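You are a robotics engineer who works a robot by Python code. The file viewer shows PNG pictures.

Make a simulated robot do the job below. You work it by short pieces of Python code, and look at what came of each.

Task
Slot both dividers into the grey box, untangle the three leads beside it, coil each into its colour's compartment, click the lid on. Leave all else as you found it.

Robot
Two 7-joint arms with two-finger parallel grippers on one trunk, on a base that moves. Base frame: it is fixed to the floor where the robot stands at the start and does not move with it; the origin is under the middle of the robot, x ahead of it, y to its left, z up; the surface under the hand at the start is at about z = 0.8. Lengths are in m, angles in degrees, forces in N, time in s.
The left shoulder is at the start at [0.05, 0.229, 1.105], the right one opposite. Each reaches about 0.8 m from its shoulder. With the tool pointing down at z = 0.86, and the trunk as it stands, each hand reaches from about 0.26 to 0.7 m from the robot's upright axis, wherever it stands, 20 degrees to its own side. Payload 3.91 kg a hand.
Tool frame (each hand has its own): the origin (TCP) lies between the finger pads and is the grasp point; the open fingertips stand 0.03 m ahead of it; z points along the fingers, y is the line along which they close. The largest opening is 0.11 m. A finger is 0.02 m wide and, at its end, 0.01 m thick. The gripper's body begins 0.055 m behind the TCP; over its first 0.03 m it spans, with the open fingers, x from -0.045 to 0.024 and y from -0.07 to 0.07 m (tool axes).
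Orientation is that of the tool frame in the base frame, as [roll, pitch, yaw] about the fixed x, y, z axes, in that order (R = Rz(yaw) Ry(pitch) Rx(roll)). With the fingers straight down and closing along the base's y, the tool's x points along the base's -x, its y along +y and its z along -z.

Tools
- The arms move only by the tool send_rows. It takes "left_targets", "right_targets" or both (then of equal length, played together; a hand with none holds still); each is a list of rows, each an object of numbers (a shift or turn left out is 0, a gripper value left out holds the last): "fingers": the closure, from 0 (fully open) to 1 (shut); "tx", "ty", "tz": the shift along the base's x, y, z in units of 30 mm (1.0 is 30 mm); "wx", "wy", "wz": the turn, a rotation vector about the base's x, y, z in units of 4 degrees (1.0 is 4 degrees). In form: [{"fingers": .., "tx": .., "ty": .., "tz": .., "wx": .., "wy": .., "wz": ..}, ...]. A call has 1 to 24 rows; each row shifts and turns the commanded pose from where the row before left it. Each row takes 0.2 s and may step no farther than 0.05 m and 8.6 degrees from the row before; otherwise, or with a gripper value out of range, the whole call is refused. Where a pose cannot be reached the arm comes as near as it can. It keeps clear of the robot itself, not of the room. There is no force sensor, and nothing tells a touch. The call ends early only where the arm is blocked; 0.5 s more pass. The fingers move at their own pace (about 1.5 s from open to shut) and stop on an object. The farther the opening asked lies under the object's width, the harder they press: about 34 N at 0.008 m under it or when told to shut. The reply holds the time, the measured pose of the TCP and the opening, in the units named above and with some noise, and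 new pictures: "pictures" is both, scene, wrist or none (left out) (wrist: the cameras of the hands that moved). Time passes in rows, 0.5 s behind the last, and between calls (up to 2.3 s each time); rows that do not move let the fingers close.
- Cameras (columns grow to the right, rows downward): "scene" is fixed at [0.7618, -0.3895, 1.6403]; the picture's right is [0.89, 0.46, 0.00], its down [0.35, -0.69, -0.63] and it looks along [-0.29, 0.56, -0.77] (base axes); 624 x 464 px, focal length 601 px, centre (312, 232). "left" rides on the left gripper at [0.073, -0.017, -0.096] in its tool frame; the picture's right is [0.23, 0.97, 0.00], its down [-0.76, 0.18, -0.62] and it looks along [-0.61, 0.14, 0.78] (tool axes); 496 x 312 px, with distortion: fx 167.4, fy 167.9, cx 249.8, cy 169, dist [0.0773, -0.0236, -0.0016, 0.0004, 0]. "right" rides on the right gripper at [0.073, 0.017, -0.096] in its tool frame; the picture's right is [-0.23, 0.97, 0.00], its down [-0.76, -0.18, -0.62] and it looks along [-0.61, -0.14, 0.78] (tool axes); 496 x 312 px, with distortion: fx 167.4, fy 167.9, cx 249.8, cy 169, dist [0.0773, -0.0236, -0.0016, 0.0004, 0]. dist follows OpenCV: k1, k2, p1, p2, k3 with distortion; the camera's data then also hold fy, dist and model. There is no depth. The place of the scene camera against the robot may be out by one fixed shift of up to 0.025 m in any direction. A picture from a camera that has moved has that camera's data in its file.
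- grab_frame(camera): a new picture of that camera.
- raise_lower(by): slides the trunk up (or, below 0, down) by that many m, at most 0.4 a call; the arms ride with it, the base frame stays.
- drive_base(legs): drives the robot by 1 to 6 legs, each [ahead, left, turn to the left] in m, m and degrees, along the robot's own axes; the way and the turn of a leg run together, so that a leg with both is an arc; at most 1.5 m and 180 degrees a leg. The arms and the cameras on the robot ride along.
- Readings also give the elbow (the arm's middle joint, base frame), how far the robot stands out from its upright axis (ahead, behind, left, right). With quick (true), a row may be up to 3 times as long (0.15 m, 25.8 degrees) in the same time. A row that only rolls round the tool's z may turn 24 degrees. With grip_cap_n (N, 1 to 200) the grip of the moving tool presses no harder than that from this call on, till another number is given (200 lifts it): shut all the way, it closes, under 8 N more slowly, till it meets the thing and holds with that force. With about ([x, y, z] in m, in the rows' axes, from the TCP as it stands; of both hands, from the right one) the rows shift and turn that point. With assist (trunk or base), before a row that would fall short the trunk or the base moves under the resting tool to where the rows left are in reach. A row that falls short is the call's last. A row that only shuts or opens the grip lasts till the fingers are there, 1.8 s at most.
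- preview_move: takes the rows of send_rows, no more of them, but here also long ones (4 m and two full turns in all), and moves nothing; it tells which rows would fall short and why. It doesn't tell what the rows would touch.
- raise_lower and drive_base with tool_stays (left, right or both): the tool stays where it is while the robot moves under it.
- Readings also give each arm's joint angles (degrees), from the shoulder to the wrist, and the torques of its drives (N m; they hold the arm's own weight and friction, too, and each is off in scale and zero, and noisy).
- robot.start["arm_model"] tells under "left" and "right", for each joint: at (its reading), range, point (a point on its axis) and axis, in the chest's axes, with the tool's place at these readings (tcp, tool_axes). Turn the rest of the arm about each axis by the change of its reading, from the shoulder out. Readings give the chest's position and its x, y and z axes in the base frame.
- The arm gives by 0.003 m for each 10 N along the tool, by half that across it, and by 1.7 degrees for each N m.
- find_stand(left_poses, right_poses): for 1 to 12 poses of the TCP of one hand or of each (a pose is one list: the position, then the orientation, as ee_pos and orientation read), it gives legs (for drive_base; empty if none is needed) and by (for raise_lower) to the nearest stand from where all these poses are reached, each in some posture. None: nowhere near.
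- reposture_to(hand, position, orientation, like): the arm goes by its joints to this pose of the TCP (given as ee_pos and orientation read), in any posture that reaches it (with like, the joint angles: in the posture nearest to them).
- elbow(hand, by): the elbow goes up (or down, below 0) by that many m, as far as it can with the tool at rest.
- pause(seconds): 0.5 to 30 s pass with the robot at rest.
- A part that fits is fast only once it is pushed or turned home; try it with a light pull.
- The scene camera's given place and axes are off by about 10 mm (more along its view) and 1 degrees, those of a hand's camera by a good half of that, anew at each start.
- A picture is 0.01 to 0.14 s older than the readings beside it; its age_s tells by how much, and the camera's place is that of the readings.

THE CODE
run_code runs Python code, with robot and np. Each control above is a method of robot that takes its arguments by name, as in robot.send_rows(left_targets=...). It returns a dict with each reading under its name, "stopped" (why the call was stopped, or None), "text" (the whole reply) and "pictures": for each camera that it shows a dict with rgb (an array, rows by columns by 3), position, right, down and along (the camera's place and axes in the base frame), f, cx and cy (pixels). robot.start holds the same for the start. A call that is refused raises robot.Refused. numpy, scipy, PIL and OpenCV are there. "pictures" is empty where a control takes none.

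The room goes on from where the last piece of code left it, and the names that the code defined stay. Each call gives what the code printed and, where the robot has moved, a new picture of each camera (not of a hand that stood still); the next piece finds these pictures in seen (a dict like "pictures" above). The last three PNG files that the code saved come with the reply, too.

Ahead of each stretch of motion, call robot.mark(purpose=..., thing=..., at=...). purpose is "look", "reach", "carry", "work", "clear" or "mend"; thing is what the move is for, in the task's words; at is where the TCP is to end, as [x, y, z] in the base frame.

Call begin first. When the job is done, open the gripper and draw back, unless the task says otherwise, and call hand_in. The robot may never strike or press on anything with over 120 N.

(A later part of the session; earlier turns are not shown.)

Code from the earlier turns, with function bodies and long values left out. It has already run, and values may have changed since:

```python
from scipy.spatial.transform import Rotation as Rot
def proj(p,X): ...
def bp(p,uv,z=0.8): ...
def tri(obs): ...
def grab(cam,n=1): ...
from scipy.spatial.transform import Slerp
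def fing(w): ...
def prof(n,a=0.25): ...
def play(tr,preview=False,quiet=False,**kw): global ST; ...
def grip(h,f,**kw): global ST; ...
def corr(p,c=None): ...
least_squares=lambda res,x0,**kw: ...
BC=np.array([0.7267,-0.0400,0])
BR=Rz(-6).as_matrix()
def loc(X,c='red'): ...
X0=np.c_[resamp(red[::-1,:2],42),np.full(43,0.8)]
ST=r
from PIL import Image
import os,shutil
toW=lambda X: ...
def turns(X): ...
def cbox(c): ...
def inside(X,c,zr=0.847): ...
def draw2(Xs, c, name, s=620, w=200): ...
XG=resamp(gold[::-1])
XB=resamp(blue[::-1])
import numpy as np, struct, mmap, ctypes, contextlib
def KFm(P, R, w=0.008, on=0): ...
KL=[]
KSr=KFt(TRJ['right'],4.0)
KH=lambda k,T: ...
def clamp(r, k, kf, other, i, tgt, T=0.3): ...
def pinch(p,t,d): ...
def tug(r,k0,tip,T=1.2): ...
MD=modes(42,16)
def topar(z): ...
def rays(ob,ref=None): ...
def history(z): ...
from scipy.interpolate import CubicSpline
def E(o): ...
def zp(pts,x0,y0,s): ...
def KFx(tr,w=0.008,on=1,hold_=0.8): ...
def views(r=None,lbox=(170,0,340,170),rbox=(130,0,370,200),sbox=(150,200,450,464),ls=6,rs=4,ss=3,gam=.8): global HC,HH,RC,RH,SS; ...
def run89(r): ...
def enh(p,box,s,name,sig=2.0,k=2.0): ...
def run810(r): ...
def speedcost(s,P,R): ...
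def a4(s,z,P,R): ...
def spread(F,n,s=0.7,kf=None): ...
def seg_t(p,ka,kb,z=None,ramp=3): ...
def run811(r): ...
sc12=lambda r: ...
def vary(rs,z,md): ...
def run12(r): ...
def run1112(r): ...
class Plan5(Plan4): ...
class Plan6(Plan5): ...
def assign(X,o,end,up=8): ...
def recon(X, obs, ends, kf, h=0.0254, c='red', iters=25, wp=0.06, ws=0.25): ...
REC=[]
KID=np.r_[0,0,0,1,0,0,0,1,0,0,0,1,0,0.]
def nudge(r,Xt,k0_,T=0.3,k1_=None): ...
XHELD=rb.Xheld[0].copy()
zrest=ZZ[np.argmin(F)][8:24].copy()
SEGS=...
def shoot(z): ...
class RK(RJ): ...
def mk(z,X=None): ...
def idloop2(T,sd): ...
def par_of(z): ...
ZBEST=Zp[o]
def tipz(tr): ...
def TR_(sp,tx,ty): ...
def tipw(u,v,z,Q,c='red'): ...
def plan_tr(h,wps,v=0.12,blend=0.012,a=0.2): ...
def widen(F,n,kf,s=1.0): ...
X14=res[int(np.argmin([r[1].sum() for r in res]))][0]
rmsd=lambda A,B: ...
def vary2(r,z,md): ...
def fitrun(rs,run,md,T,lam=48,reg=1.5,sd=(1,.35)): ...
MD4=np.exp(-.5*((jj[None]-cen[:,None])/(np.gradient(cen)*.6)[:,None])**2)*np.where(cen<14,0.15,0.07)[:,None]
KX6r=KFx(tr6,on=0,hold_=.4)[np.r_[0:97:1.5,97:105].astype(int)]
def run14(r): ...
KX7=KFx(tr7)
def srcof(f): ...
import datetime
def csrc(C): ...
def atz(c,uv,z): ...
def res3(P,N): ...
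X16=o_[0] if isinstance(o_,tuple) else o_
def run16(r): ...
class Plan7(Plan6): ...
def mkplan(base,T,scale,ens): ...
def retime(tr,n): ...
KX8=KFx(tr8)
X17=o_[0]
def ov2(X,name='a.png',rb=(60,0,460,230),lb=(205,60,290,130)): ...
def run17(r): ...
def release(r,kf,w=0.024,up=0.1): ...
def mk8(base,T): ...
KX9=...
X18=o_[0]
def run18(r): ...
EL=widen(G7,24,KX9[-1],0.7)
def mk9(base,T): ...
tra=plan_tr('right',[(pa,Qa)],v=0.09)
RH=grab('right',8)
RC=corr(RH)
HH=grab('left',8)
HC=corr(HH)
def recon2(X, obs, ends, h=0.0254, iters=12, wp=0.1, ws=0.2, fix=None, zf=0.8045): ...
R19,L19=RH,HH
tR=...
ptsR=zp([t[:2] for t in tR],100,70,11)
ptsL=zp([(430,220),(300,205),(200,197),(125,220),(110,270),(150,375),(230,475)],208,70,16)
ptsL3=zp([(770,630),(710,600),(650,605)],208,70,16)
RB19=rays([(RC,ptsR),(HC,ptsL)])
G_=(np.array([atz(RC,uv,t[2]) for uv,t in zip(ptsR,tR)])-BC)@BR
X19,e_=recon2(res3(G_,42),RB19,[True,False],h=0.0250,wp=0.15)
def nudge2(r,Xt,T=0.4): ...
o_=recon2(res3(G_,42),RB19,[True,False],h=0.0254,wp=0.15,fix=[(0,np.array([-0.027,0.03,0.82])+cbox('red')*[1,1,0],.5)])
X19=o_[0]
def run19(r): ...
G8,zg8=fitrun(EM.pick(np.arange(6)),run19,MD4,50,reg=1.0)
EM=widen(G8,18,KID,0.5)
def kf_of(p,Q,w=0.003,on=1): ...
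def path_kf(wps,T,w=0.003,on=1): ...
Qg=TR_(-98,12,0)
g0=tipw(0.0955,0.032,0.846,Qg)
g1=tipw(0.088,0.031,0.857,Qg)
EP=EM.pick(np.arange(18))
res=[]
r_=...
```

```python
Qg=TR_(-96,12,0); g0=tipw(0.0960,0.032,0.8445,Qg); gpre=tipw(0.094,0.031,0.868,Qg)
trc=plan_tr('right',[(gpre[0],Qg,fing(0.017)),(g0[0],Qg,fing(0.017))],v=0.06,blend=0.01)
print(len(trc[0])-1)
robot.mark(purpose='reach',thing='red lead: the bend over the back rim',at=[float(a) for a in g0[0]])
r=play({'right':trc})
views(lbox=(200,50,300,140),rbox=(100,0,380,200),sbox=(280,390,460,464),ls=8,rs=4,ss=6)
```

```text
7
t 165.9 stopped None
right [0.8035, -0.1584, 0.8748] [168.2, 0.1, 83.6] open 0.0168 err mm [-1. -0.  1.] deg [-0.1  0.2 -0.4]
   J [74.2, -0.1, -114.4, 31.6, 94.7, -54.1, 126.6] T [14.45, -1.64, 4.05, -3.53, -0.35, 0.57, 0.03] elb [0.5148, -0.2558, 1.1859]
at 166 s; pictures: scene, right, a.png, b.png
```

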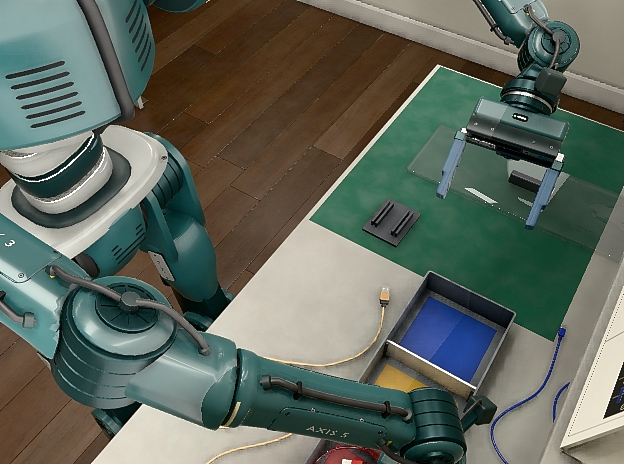

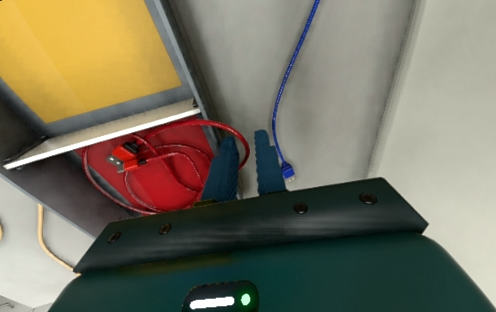

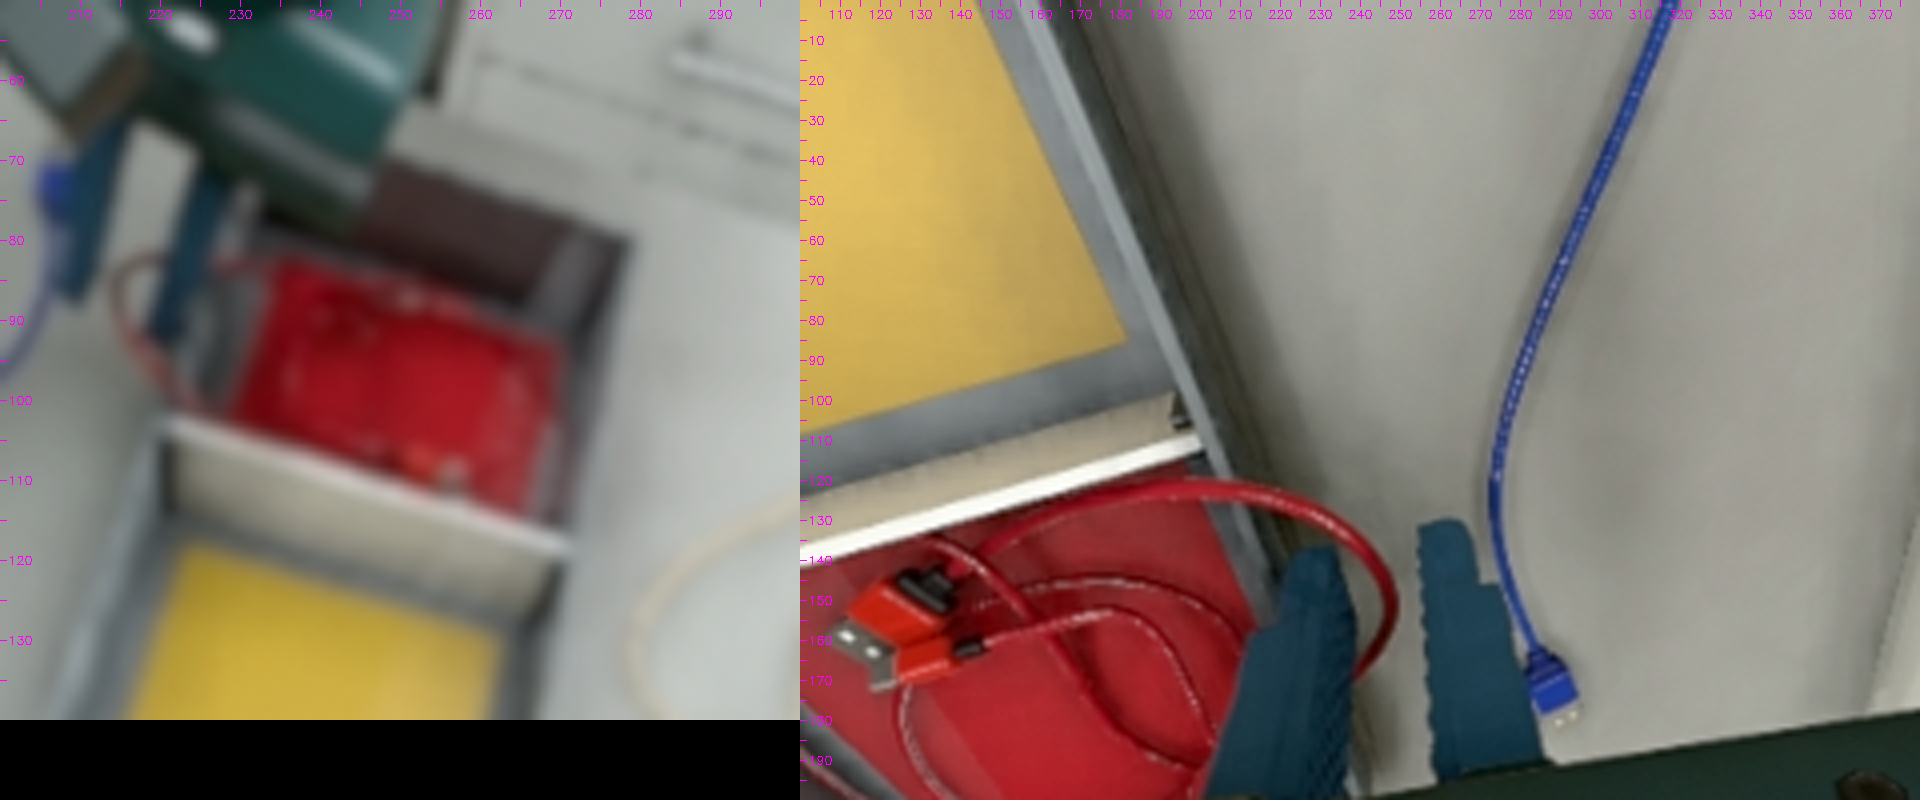

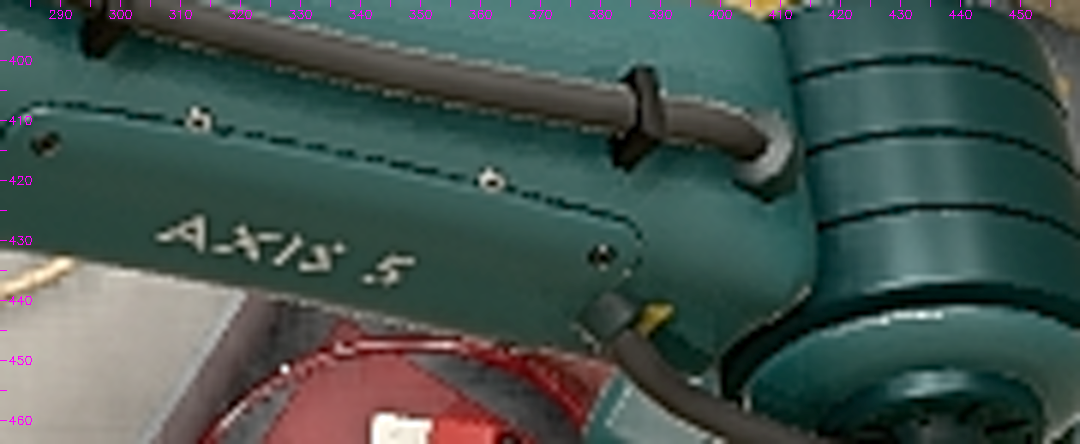

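```python
RC19=corr(R19)
A_=np.array([(211,87),(222,88.2),(235.5,95),(244.1,109),(241.8,122.7),(230,137.7)]); 
sp_=CubicSpline(np.arange(6),A_)(np.linspace(0,5,60))
B_=np.array([(205,121.5),(220,124),(235,131.5),(244,141),(248,151),(245,161),(239,169)]); spb=CubicSpline(np.arange(7),B_)(np.linspace(0,6,60))
for z_ in (0.846,0.849,0.852,0.855,0.858,0.861):
    Pa=bp(RC19,sp_,z_); Pb=bp(RC,spb,z_); La=loc(Pa); Lb=loc(Pb); d_=np.linalg.norm(Pb[10:50,None]-Pa[None],axis=2).min(1)
    print(z_,La[La[:,0].argmax()],Lb[Lb[:,0].argmax()],(d_.mean()*1000).round(1))
print(tipz((np.array([ST['right_ee_pos']]),Rot.concatenate([E(ST['right_orientation'])]))))
```

```text
0.846 [0.095 0.034 0.846] [0.095 0.033 0.846] 1.3
0.849 [0.095 0.032 0.849] [0.095 0.033 0.849] 1.0
0.852 [0.094 0.037 0.852] [0.095 0.034 0.852] 0.8
0.855 [0.094 0.036 0.855] [0.095 0.034 0.855] 0.9
0.858 [0.093 0.041 0.858] [0.095 0.035 0.858] 1.1
0.861 [0.093 0.039 0.861] [0.094 0.041 0.861] 1.4
[[0.0813 0.0419 0.8426]]
at 166 s; pictures: none, as the robot has not moved
```

```python
robot.mark(purpose='reach',thing='red lead: the bend over the back rim',at=[float(a) for a in g0[0]])
grip('right',1.0)
Qe=TR_(-95,10,0); g1=tipw(0.092,0.031,0.857,Qg); g2=tipw(0.050,0.018,0.857,Qe); g3=tipw(0.044,0.012,0.835,Qe); g4=tipw(0.044,0.012,0.8135,Qe)
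trd=plan_tr('right',[g1,g2,g3,g4],v=0.05,blend=0.008); print(len(trd[0])-1); print(tipz(trd).round(3))
if ST['right_opening']>0.0012:
    robot.mark(purpose='carry',thing='red lead: its bend into the red compartment',at=[float(a) for a in g4[0]])
    r=play({'right':trd})
views(lbox=(200,50,300,140),rbox=(100,0,380,200),sbox=(280,390,460,464),ls=8,rs=4,ss=6)
```

```text
t 166.7 stopped None
right [0.8036, -0.1586, 0.8748] [168.2, 0.1, 83.6] open 0.0023 err mm [-0.9 -0.2  1. ] deg [-0.1  0.2 -0.4]
   J [74.2, -0.1, -114.4, 31.6, 94.6, -54.1, 126.6] T [14.7, -1.6, 3.59, -4.11, -0.35, 0.43, 0.07] elb [0.5148, -0.2558, 1.1859]
13
[[0.082 0.022 0.842]
 [0.082 0.022 0.843]
 [0.08  0.041 0.849]
 [0.074 0.04  0.854]
 [0.065 0.037 0.854]
 [0.056 0.034 0.854]
 [0.046 0.031 0.854]
 [0.038 0.028 0.853]
 [0.034 0.025 0.846]
 [0.031 0.023 0.837]
 [0.03  0.022 0.828]
 [0.03  0.022 0.818]
 [0.03  0.022 0.813]
 [0.03  0.022 0.811]]
t 169.6 stopped None
right [0.7503, -0.172, 0.8463] [169.9, 0.1, 84.8] open 0.0023 err mm [-1.4  0.9  3.3] deg [ 0.1 -0.1 -0.2]
   J [76.1, 9.7, -120.0, 52.7, 89.6, -49.1, 138.8] T [14.1, -0.44, 4.99, -2.65, -0.42, 0.33, 0.1] elb [0.5064, -0.3095, 1.1989]
at 170 s; pictures: scene, right, a.png, b.png
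```

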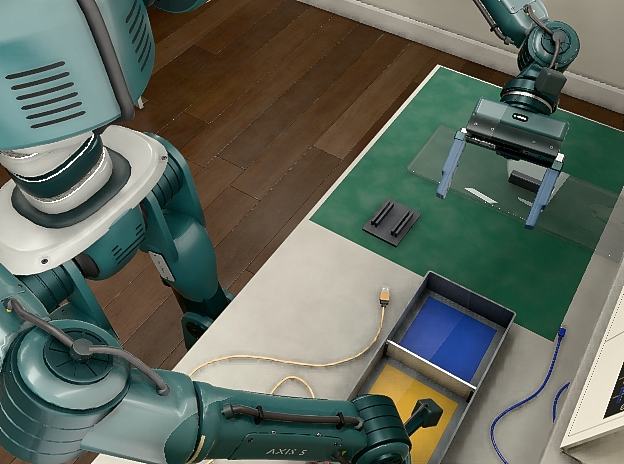

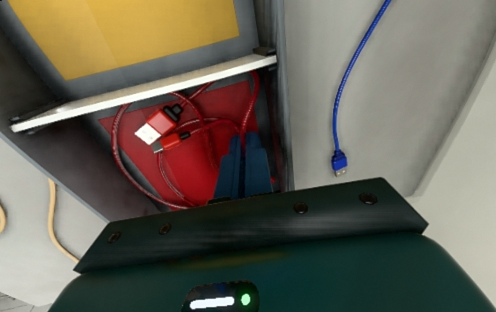

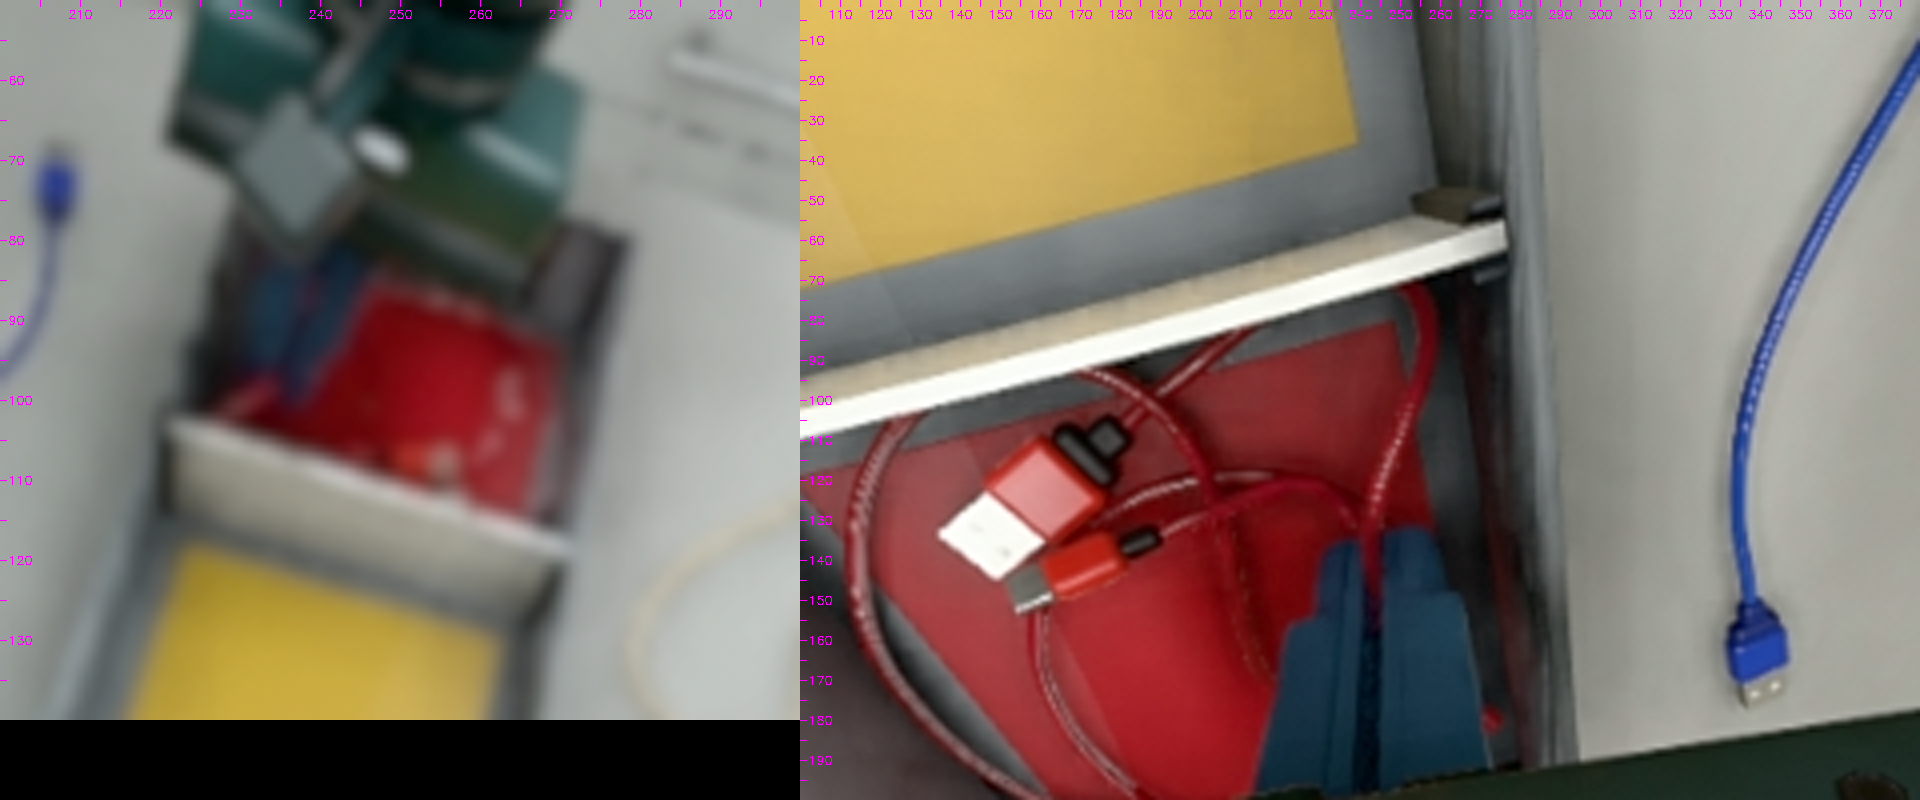

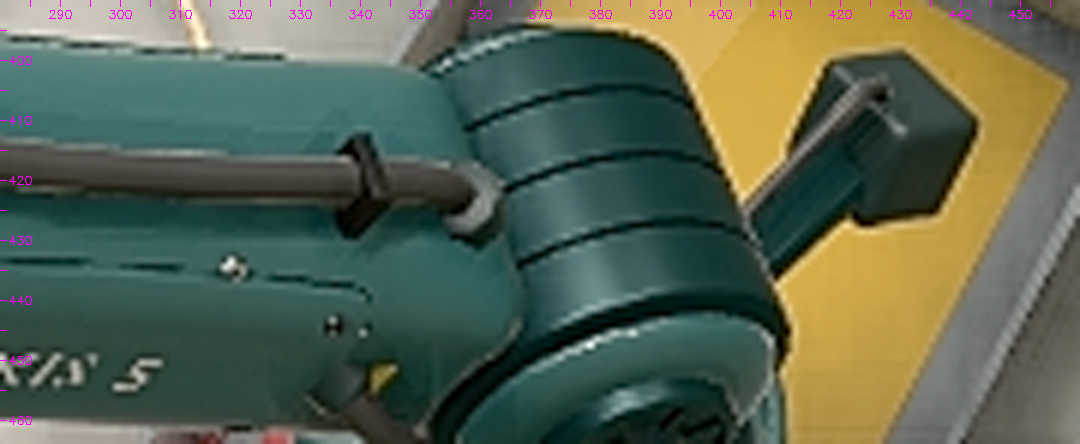

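```python
for z_ in (0.82,0.83,0.84,0.85):
    P_=bp(RC,np.array([(243,130),(248,112),(254,97),(257,80),(253,72)],float),z_); print(z_,loc(P_).tolist(),proj(HC,P_).round(1).tolist(),loc(bp(RC,np.array([(272,180.)]),z_)))
Image.fromarray(enh(HH,(215,85,255,115),24,None,1.6,2.5)).save('b.png')
```

```text
0.82 [[0.042, 0.027, 0.82], [0.049, 0.04, 0.82], [0.056, 0.049, 0.82], [0.06, 0.059, 0.82], [0.058, 0.064, 0.82]] [[233.9, 100.2], [230.5, 102.8], [227.4, 104.5], [225.1, 106.8], [225.2, 108.4]] [[ 0.058 -0.033  0.82 ]]
0.83 [[0.042, 0.032, 0.83], [0.048, 0.043, 0.83], [0.054, 0.052, 0.83], [0.058, 0.061, 0.83], [0.056, 0.065, 0.83]] [[234.1, 98.8], [230.8, 101.2], [228.0, 102.8], [225.8, 104.9], [225.9, 106.4]] [[ 0.057 -0.024  0.83 ]]
0.84 [[0.042, 0.036, 0.84], [0.047, 0.047, 0.84], [0.053, 0.054, 0.84], [0.056, 0.062, 0.84], [0.055, 0.067, 0.84]] [[234.2, 97.3], [231.2, 99.5], [228.5, 101.0], [226.5, 103.0], [226.6, 104.4]] [[ 0.055 -0.015  0.84 ]]
0.85 [[0.041, 0.041, 0.85], [0.046, 0.05, 0.85], [0.051, 0.057, 0.85], [0.054, 0.064, 0.85], [0.053, 0.068, 0.85]] [[234.4, 95.7], [231.6, 97.8], [229.1, 99.2], [227.2, 100.9], [227.4, 102.2]] [[ 0.053 -0.005  0.85 ]]
at 170 s; pictures: b.png
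```

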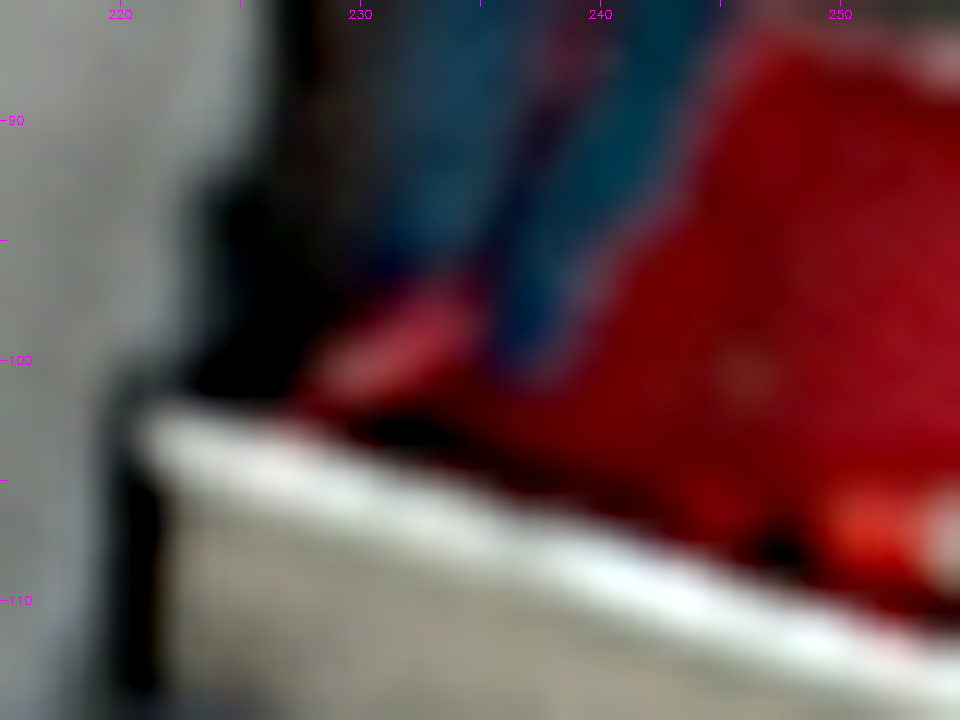

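```python
g5=tipw(0.044,-0.013,0.8125,Qe)
robot.mark(purpose='carry',thing='red lead: its bend into the red compartment',at=[float(a) for a in g5[0]])
r=play({'right':plan_tr('right',[g5],v=0.04)})
g6=tipw(0.042,-0.013,0.855,Qe); g7=tipw(0.01,0.0,0.905,TR_(-95,3,0))
robot.mark(purpose='clear',thing='red lead',at=[float(a) for a in g7[0]])
grip('right',fing(0.012))
r=play({'right':plan_tr('right',[g6,g7],v=0.08,blend=0.015)})
views(lbox=(200,50,300,140),rbox=(130,40,370,200),sbox=(280,390,460,464),ls=8,rs=5,ss=6)
```

```text
t 171.0 stopped None
right [0.748, -0.1978, 0.8433] [169.9, 0.1, 84.8] open 0.0023 err mm [-1.1  0.   1.3] deg [ 0.1 -0.1 -0.2]
   J [77.2, 12.8, -122.0, 55.0, 91.0, -47.3, 137.5] T [13.83, -0.22, 5.58, -2.95, -0.25, 0.19, 0.06] elb [0.5065, -0.3247, 1.2016]
t 171.8 stopped None
right [0.7481, -0.1976, 0.8433] [170.0, 0.1, 84.8] open 0.0122 err mm [-1.   0.2  1.3] deg [ 0.1 -0.  -0.2]
   J [77.1, 12.7, -121.9, 54.9, 91.0, -47.4, 137.5] T [14.29, -0.02, 5.44, -3.19, -0.31, 0.35, 0.07] elb [0.5061, -0.3239, 1.2018]
t 173.9 stopped None
right [0.7193, -0.1813, 0.9367] [176.8, 0.0, 84.8] open 0.0122 err mm [-1.   0.4  1.7] deg [ 0.  -0.2 -0.2]
   J [88.9, 18.1, -118.9, 70.9, 96.3, -60.2, 141.4] T [13.6, -1.09, 7.08, -3.23, -0.32, 0.16, 0.03] elb [0.506, -0.3553, 1.2646]
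at 174 s; pictures: scene, right, a.png, b.png
```

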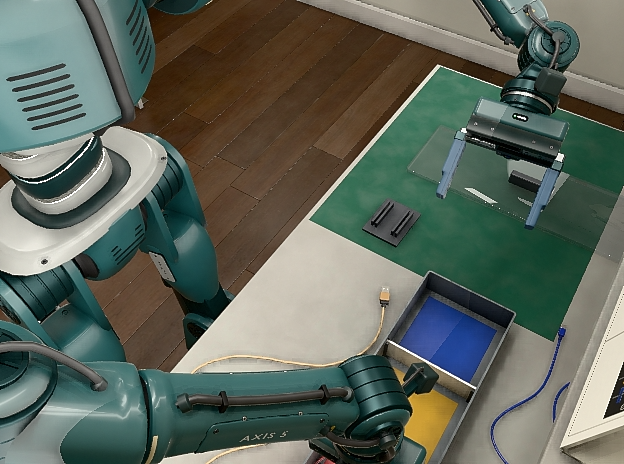

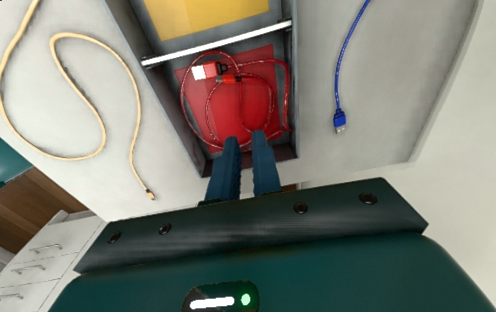

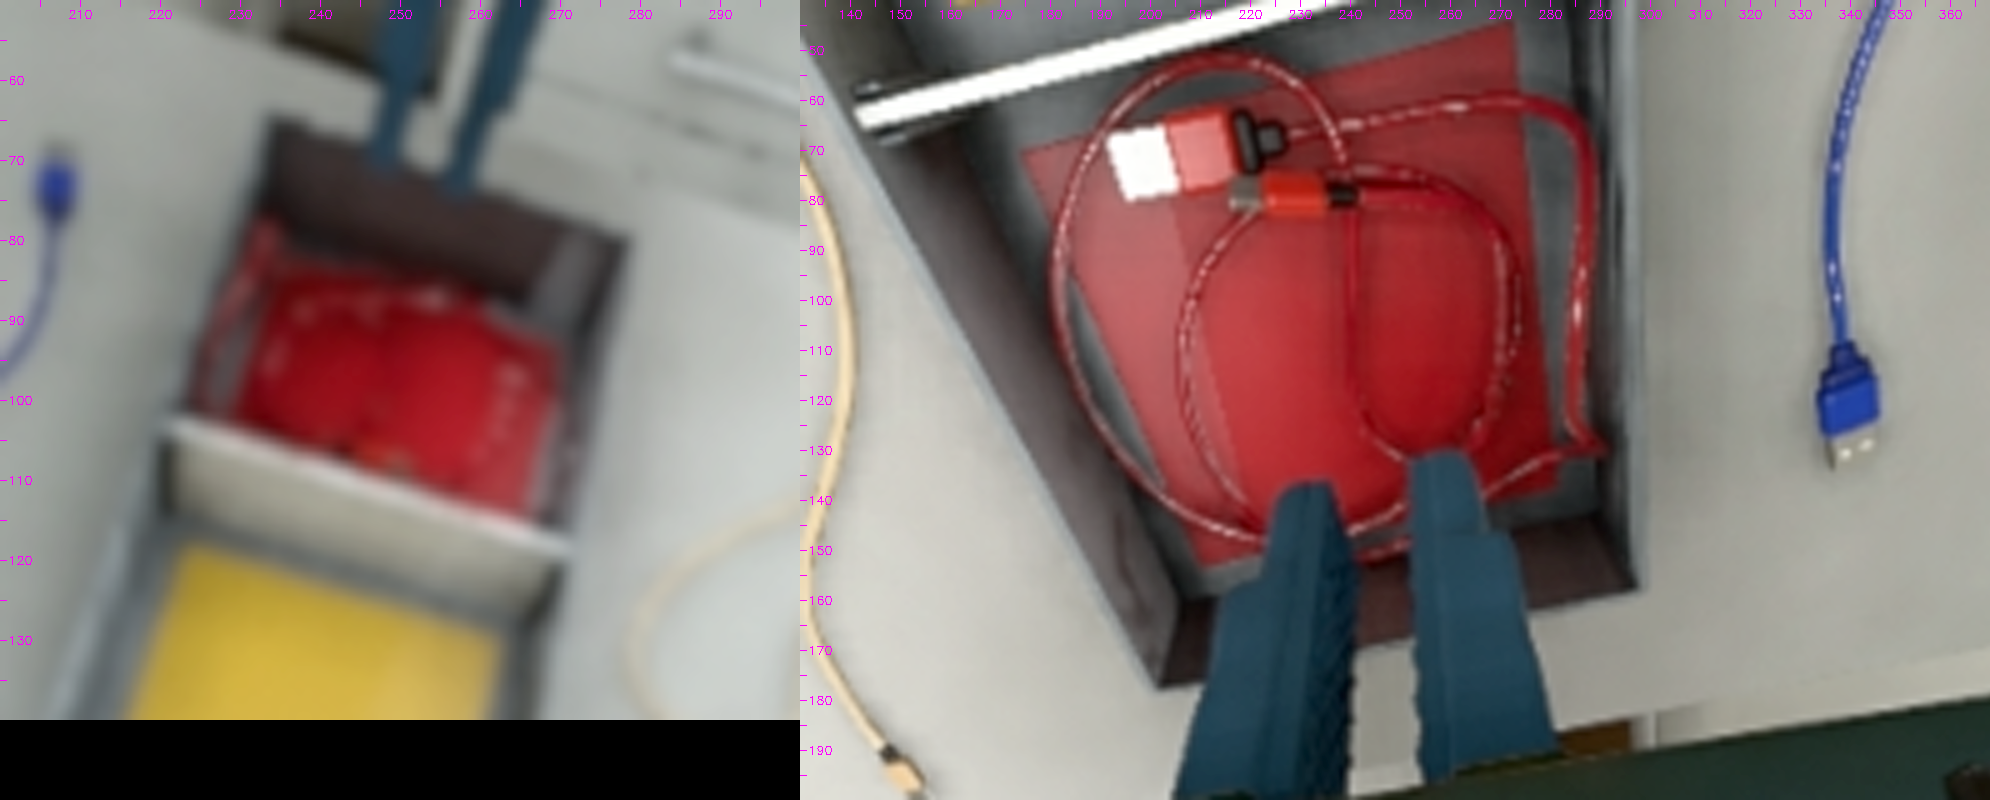

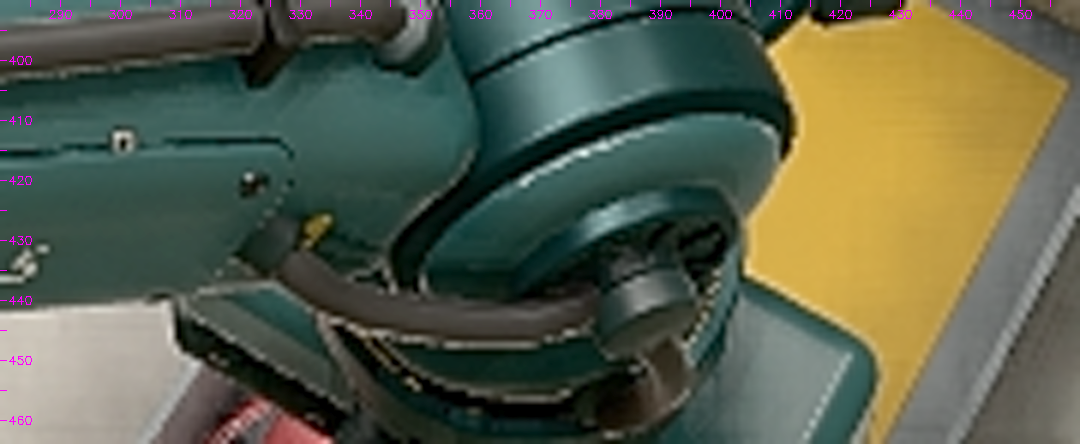

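```python
RH=grab('right',8); RC=corr(RH); HH=grab('left',8); HC=corr(HH); R20,L20=RH,HH
Image.fromarray(enh(RH,(170,40,305,165),11,None,1.2,1.0)).save('a.png')
Image.fromarray(enh(HH,(215,65,280,120),16,None,1.6,2.5)).save('b.png')
for uv in [(275,60),(287,70),(287,85),(285,105),(285,122),(290,128)]:
    print(uv,[(z_,loc(atz(RC,uv,z_))[0][:2].tolist(),proj(HC,atz(RC,uv,z_)[None])[0].round(1).tolist()) for z_ in (0.82,0.835,0.85,0.865)])
```

```text
(275, 60) [(0.82, [0.054, 0.042], [228.7, 102.9]), (0.835, [0.051, 0.044], [229.9, 99.7]), (0.85, [0.049, 0.046], [231.1, 96.3]), (0.865, [0.046, 0.048], [232.3, 92.7])]
(287, 70) [(0.82, [0.066, 0.03], [225.6, 98.3]), (0.835, [0.063, 0.033], [226.8, 95.3]), (0.85, [0.059, 0.036], [228.2, 92.1]), (0.865, [0.056, 0.038], [229.6, 88.7])]
(287, 85) [(0.82, [0.065, 0.015], [227.2, 94.5]), (0.835, [0.062, 0.019], [228.4, 91.6]), (0.85, [0.058, 0.023], [229.7, 88.6]), (0.865, [0.055, 0.027], [231.0, 85.4])]
(285, 105) [(0.82, [0.061, -0.007], [230.5, 89.2]), (0.835, [0.058, -0.002], [231.5, 86.6]), (0.85, [0.055, 0.004], [232.6, 83.9]), (0.865, [0.052, 0.009], [233.8, 80.9])]
(285, 122) [(0.82, [0.059, -0.029], [232.9, 83.8]), (0.835, [0.056, -0.022], [233.8, 81.5]), (0.85, [0.054, -0.015], [234.8, 79.0]), (0.865, [0.051, -0.008], [235.8, 76.3])]
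(290, 128) [(0.82, [0.066, -0.04], [231.7, 80.6]), (0.835, [0.062, -0.032], [232.6, 78.4]), (0.85, [0.059, -0.024], [233.7, 76.1]), (0.865, [0.056, -0.017], [234.8, 73.5])]
at 174 s; pictures: a.png, b.png
```

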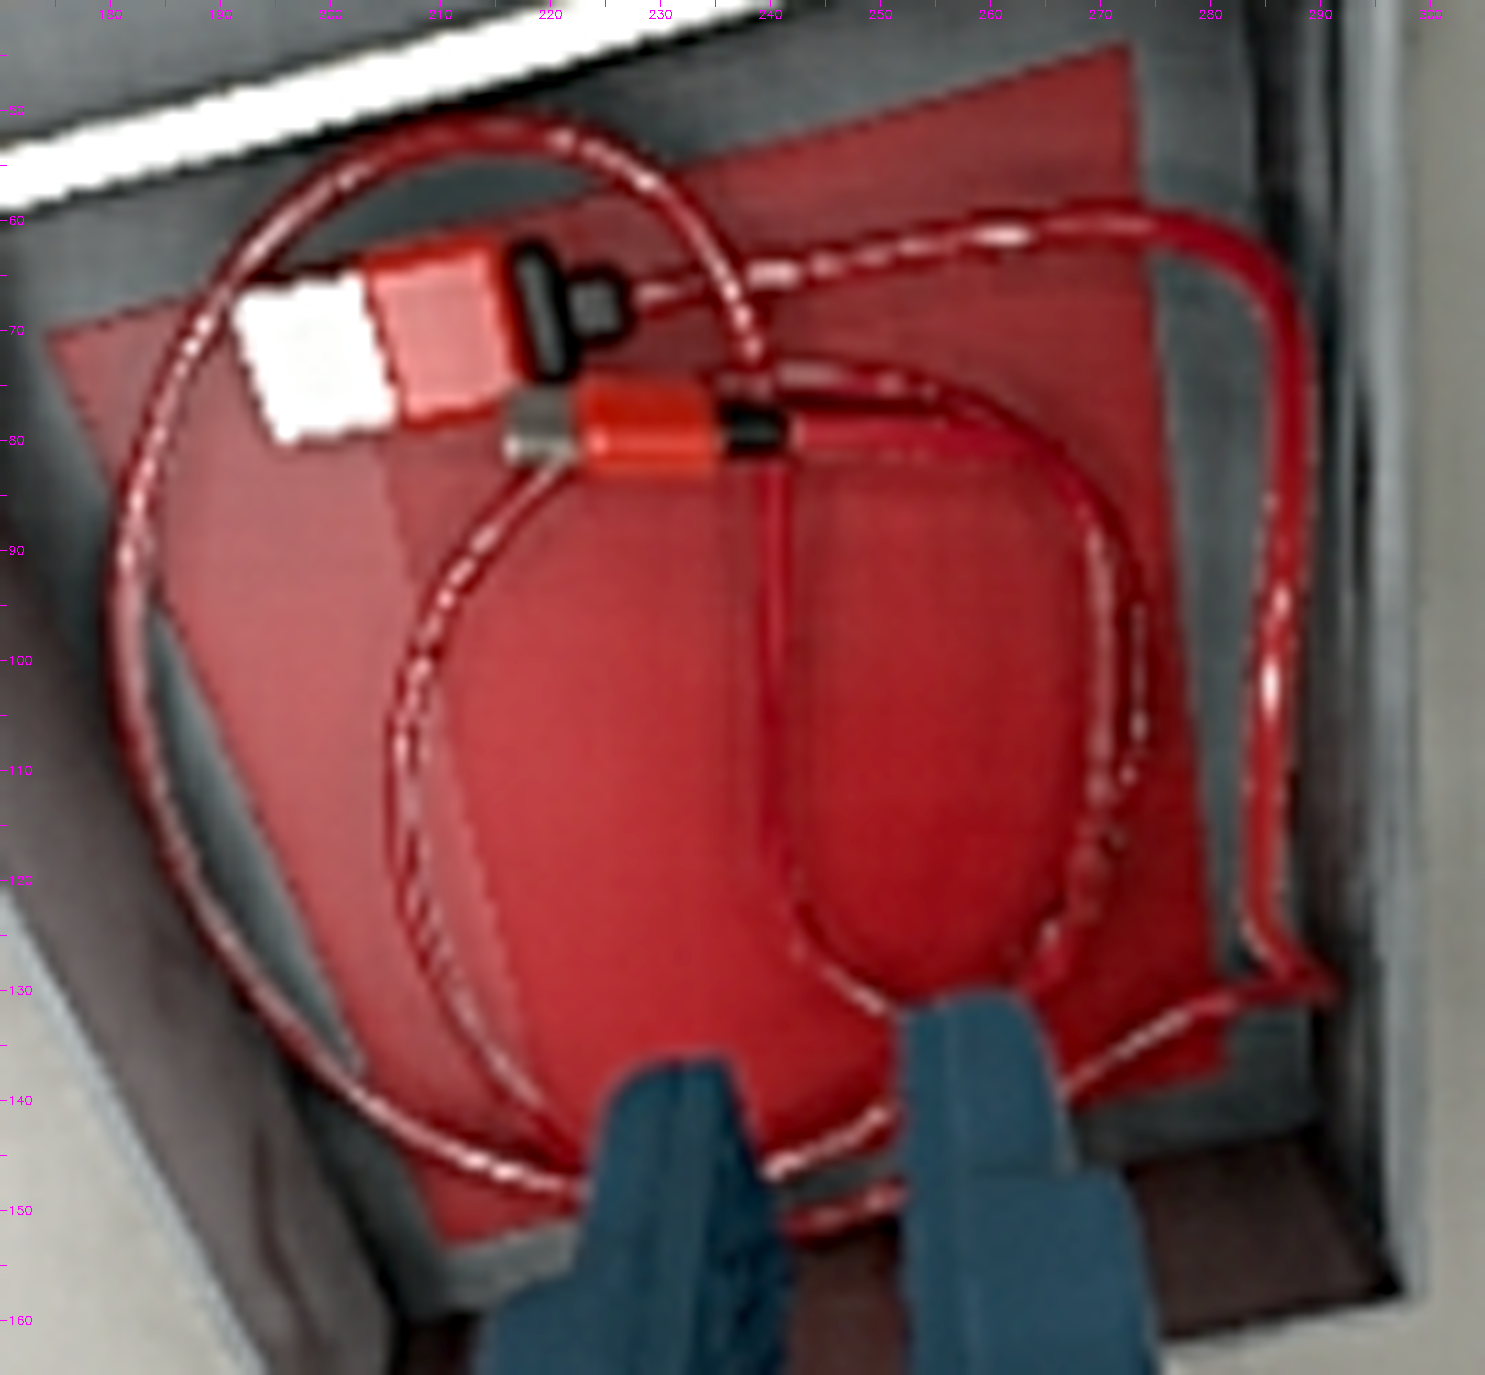

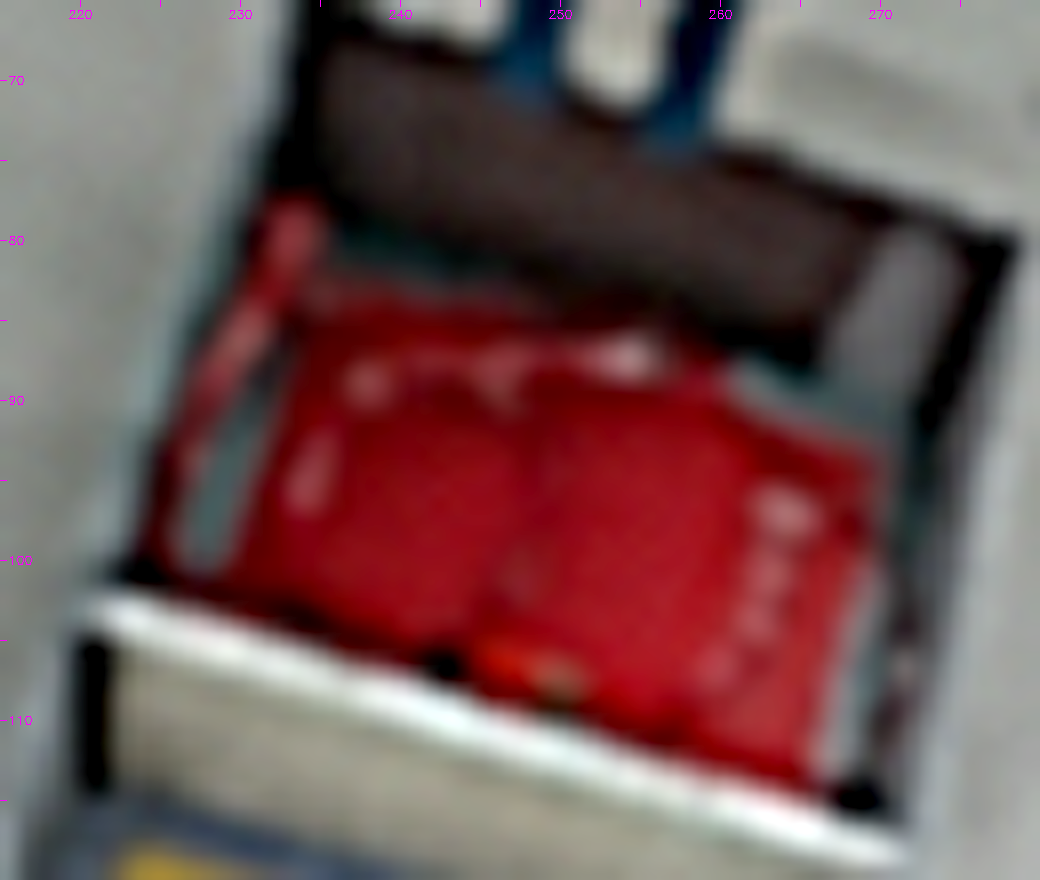

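```python
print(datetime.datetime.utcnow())
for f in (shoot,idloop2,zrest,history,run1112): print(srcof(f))
print([(type(s_).__name__,[getattr(a,'shape',a if np.isscalar(a) else type(a).__name__) for a in s_]) for s_ in SEGS])
print(len(REC),[np.shape(a) for a in REC],np.shape(XHELD),np.shape(X0),np.shape(XG),np.shape(XB),MD.shape,ZBEST.shape)
print(np.round(X0[:,:2],3).tolist())
import os; print(os.cpu_count())
```

```text
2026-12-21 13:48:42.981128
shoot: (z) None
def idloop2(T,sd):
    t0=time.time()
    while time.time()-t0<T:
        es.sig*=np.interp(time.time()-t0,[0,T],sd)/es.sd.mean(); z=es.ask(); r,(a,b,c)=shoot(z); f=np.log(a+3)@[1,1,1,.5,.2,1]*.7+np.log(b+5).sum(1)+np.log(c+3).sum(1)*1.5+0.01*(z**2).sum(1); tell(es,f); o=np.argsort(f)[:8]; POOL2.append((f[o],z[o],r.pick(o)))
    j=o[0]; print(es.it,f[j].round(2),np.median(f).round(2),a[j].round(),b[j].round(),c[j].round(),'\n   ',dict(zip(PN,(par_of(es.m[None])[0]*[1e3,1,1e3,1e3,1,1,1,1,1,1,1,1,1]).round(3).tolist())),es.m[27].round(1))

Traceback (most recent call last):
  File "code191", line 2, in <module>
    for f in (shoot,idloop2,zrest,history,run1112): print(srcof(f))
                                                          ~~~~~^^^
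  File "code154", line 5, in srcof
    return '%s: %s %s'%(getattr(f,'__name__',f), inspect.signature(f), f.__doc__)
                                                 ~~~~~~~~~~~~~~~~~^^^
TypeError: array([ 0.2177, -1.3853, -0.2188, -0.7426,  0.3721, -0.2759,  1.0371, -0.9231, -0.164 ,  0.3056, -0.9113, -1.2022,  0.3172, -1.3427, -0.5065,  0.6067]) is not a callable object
at 174 s; pictures: none, as the robot has not moved
```

```python
import dis as _dis, io, contextlib
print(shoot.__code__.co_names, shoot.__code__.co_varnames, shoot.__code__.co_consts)
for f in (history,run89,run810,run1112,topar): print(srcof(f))
print([[getattr(a,'shape',a if np.isscalar(a) else type(a).__name__) for a in s_] if isinstance(s_,(tuple,list)) else getattr(s_,'shape',s_) for s_ in SEGS])
print(len(REC),[np.shape(a) for a in REC],np.shape(XHELD),np.shape(X0),np.shape(XG),np.shape(XB),MD.shape,ZBEST.shape)
print(np.round(X0[:,:2],3).tolist())
print(os.cpu_count())
```

```text
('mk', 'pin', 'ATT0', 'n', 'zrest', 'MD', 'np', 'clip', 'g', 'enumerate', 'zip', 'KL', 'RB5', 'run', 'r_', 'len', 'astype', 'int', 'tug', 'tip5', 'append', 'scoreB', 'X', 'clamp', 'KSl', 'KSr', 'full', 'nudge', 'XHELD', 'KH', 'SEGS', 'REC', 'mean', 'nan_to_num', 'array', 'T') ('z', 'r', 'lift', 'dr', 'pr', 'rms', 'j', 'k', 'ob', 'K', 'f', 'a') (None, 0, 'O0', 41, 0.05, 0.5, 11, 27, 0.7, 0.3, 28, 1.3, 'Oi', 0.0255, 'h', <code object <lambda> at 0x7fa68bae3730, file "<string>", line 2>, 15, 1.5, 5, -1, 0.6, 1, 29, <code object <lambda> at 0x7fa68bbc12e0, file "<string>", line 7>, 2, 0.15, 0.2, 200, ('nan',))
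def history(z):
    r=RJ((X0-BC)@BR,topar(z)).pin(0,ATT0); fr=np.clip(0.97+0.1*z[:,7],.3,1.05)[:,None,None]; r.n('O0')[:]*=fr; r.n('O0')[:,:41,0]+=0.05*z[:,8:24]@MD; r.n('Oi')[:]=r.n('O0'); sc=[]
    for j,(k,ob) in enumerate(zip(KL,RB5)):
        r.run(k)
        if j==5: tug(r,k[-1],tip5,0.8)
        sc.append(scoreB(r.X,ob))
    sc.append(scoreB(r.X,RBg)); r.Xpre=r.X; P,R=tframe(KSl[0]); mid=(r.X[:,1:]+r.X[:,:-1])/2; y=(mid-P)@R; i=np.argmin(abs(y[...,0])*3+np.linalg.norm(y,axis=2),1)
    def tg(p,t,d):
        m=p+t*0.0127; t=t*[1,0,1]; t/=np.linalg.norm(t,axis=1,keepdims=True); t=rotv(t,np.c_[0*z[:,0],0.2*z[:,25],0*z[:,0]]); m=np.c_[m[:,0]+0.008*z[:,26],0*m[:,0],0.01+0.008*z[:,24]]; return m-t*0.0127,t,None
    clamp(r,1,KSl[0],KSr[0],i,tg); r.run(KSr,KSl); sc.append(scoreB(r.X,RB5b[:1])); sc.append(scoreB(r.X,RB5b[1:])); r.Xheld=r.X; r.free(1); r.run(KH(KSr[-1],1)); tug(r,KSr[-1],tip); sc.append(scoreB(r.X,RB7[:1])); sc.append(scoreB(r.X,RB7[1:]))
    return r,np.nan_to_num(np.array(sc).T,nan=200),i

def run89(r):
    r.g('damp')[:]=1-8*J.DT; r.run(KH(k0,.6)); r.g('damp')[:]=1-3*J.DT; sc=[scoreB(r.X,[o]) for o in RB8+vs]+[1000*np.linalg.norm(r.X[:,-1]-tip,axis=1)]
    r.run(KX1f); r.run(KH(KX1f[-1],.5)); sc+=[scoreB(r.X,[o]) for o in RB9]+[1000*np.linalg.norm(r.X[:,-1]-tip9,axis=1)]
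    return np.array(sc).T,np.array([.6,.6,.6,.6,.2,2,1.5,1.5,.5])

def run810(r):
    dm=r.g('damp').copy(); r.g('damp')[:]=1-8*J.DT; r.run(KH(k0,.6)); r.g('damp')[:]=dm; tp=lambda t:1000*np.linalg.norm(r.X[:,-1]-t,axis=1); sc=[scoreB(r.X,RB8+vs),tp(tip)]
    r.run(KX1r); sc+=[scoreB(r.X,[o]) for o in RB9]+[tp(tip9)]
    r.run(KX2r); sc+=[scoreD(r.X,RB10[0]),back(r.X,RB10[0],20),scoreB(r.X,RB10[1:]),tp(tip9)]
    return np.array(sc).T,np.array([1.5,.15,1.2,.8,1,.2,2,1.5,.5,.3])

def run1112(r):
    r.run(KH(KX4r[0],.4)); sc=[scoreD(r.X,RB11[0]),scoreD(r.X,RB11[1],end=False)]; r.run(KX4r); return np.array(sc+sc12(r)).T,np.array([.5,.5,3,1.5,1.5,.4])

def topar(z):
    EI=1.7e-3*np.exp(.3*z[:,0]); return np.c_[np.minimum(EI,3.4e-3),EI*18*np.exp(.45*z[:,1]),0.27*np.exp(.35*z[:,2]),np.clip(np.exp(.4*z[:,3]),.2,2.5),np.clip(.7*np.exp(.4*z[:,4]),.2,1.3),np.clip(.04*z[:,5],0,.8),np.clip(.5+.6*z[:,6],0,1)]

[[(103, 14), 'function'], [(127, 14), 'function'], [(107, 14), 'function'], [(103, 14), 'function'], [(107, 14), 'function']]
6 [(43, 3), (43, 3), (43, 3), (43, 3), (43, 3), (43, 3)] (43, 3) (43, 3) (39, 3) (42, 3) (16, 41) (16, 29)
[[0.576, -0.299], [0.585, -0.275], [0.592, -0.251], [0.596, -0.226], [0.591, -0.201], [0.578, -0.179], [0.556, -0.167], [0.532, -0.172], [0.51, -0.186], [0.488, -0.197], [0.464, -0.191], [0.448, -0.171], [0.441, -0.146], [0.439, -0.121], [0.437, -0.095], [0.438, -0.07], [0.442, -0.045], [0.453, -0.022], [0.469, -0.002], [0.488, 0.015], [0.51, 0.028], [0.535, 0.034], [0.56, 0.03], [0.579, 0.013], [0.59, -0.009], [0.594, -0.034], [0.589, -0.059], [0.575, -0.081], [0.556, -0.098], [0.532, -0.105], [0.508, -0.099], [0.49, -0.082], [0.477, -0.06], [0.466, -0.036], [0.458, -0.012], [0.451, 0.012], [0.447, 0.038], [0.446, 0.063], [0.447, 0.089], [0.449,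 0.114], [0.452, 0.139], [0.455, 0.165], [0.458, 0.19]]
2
at 174 s; pictures: none, as the robot has not moved
```

```python
tR=[(505,425,.82),(650,425,.82),(800,428,.82),(980,435,.818),(1090,510,.812),(1103,720,.806),(1080,890,.805),(1030,980,.805),(900,1015,.805),(795,920,.805),(775,700,.805),(772,480,.808),(740,300,.812),(650,180,.816),(490,132,.82),(340,182,.82),(200,330,.82),(128,560,.818),(150,780,.814),(230,950,.81),(370,1110,.808),(570,1185,.806),(790,1230,.805),(890,1195,.805),(1125,790,.805),(1137,620,.805),(1030,430,.805),(820,372,.805),(540,480,.805),(440,600,.805),(400,750,.805),(430,930,.805),(530,1100,.805),(780,1168,.806),(880,1110,.806),(1080,1080,.806),(1200,1003,.808),(1320,985,.822),(1260,920,.842),(1268,700,.845),(1290,400,.838),(1260,260,.83),(1110,220,.818),(1000,235,.812),(770,273,.807),(600,305,.806),(260,370,.806)]
ptsR=zp([t[:2] for t in tR],170,40,11); ptsL=zp([(300,215),(250,320),(195,420),(165,520)],215,65,16)
RB20=rays([(RC,ptsR),(HC,ptsL)])
G_=(np.array([atz(RC,uv,t[2]) for uv,t in zip(ptsR,tR)])-BC)@BR; print(np.linalg.norm(np.diff(G_,axis=0),axis=1).sum())
X20,e_=recon2(res3(G_,42),RB20,[True,False],h=0.0251,wp=0.15); print(e_); print(np.round(X20-cbox('red')*[1,1,0],3).tolist(),turns(X20))
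def winding(X,c=None):
    L=X[...,:2]-(X[...,:2].mean(-2,keepdims=True) if c is None else cbox(c)[:2]); a=np.unwrap(np.arctan2(L[...,1],L[...,0]),axis=-1); return (a[...,-1]-a[...,0])/2/np.pi
print(winding(X20),winding(X20,'red'))
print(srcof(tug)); print([k.shape for k in KL],KSr.shape,KX6r.shape,KX7.shape,KX8.shape,KX9.shape)
draw2(np.array([[X14,X16,X17,X18,X19,X20]+[REC[4],REC[5]]]),'red','b.png',s=900,w=220)
```

```text
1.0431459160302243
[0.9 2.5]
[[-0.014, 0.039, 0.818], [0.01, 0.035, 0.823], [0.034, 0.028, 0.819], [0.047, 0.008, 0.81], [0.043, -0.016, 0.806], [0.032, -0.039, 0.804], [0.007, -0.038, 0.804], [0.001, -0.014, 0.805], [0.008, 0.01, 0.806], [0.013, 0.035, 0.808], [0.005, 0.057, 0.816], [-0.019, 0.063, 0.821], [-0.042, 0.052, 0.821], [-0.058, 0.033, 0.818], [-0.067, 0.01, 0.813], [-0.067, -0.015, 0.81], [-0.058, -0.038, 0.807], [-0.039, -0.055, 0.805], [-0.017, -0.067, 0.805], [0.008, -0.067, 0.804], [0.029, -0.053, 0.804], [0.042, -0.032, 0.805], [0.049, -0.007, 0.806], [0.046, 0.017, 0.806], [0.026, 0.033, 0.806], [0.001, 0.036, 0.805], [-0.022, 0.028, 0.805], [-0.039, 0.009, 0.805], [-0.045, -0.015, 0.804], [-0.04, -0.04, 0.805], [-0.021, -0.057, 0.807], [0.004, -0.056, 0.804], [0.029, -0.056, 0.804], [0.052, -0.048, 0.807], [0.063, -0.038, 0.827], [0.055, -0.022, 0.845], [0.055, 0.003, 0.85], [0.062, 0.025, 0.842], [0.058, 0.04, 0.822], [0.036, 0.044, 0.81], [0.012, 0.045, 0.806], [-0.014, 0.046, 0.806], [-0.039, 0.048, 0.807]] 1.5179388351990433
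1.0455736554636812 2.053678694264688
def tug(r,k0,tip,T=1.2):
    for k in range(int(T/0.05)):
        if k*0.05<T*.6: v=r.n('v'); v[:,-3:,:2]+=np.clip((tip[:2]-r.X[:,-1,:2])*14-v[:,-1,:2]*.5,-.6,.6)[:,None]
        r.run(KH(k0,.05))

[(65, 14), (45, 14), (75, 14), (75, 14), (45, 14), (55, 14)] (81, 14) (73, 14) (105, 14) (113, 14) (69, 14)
at 174 s; pictures: b.png
```

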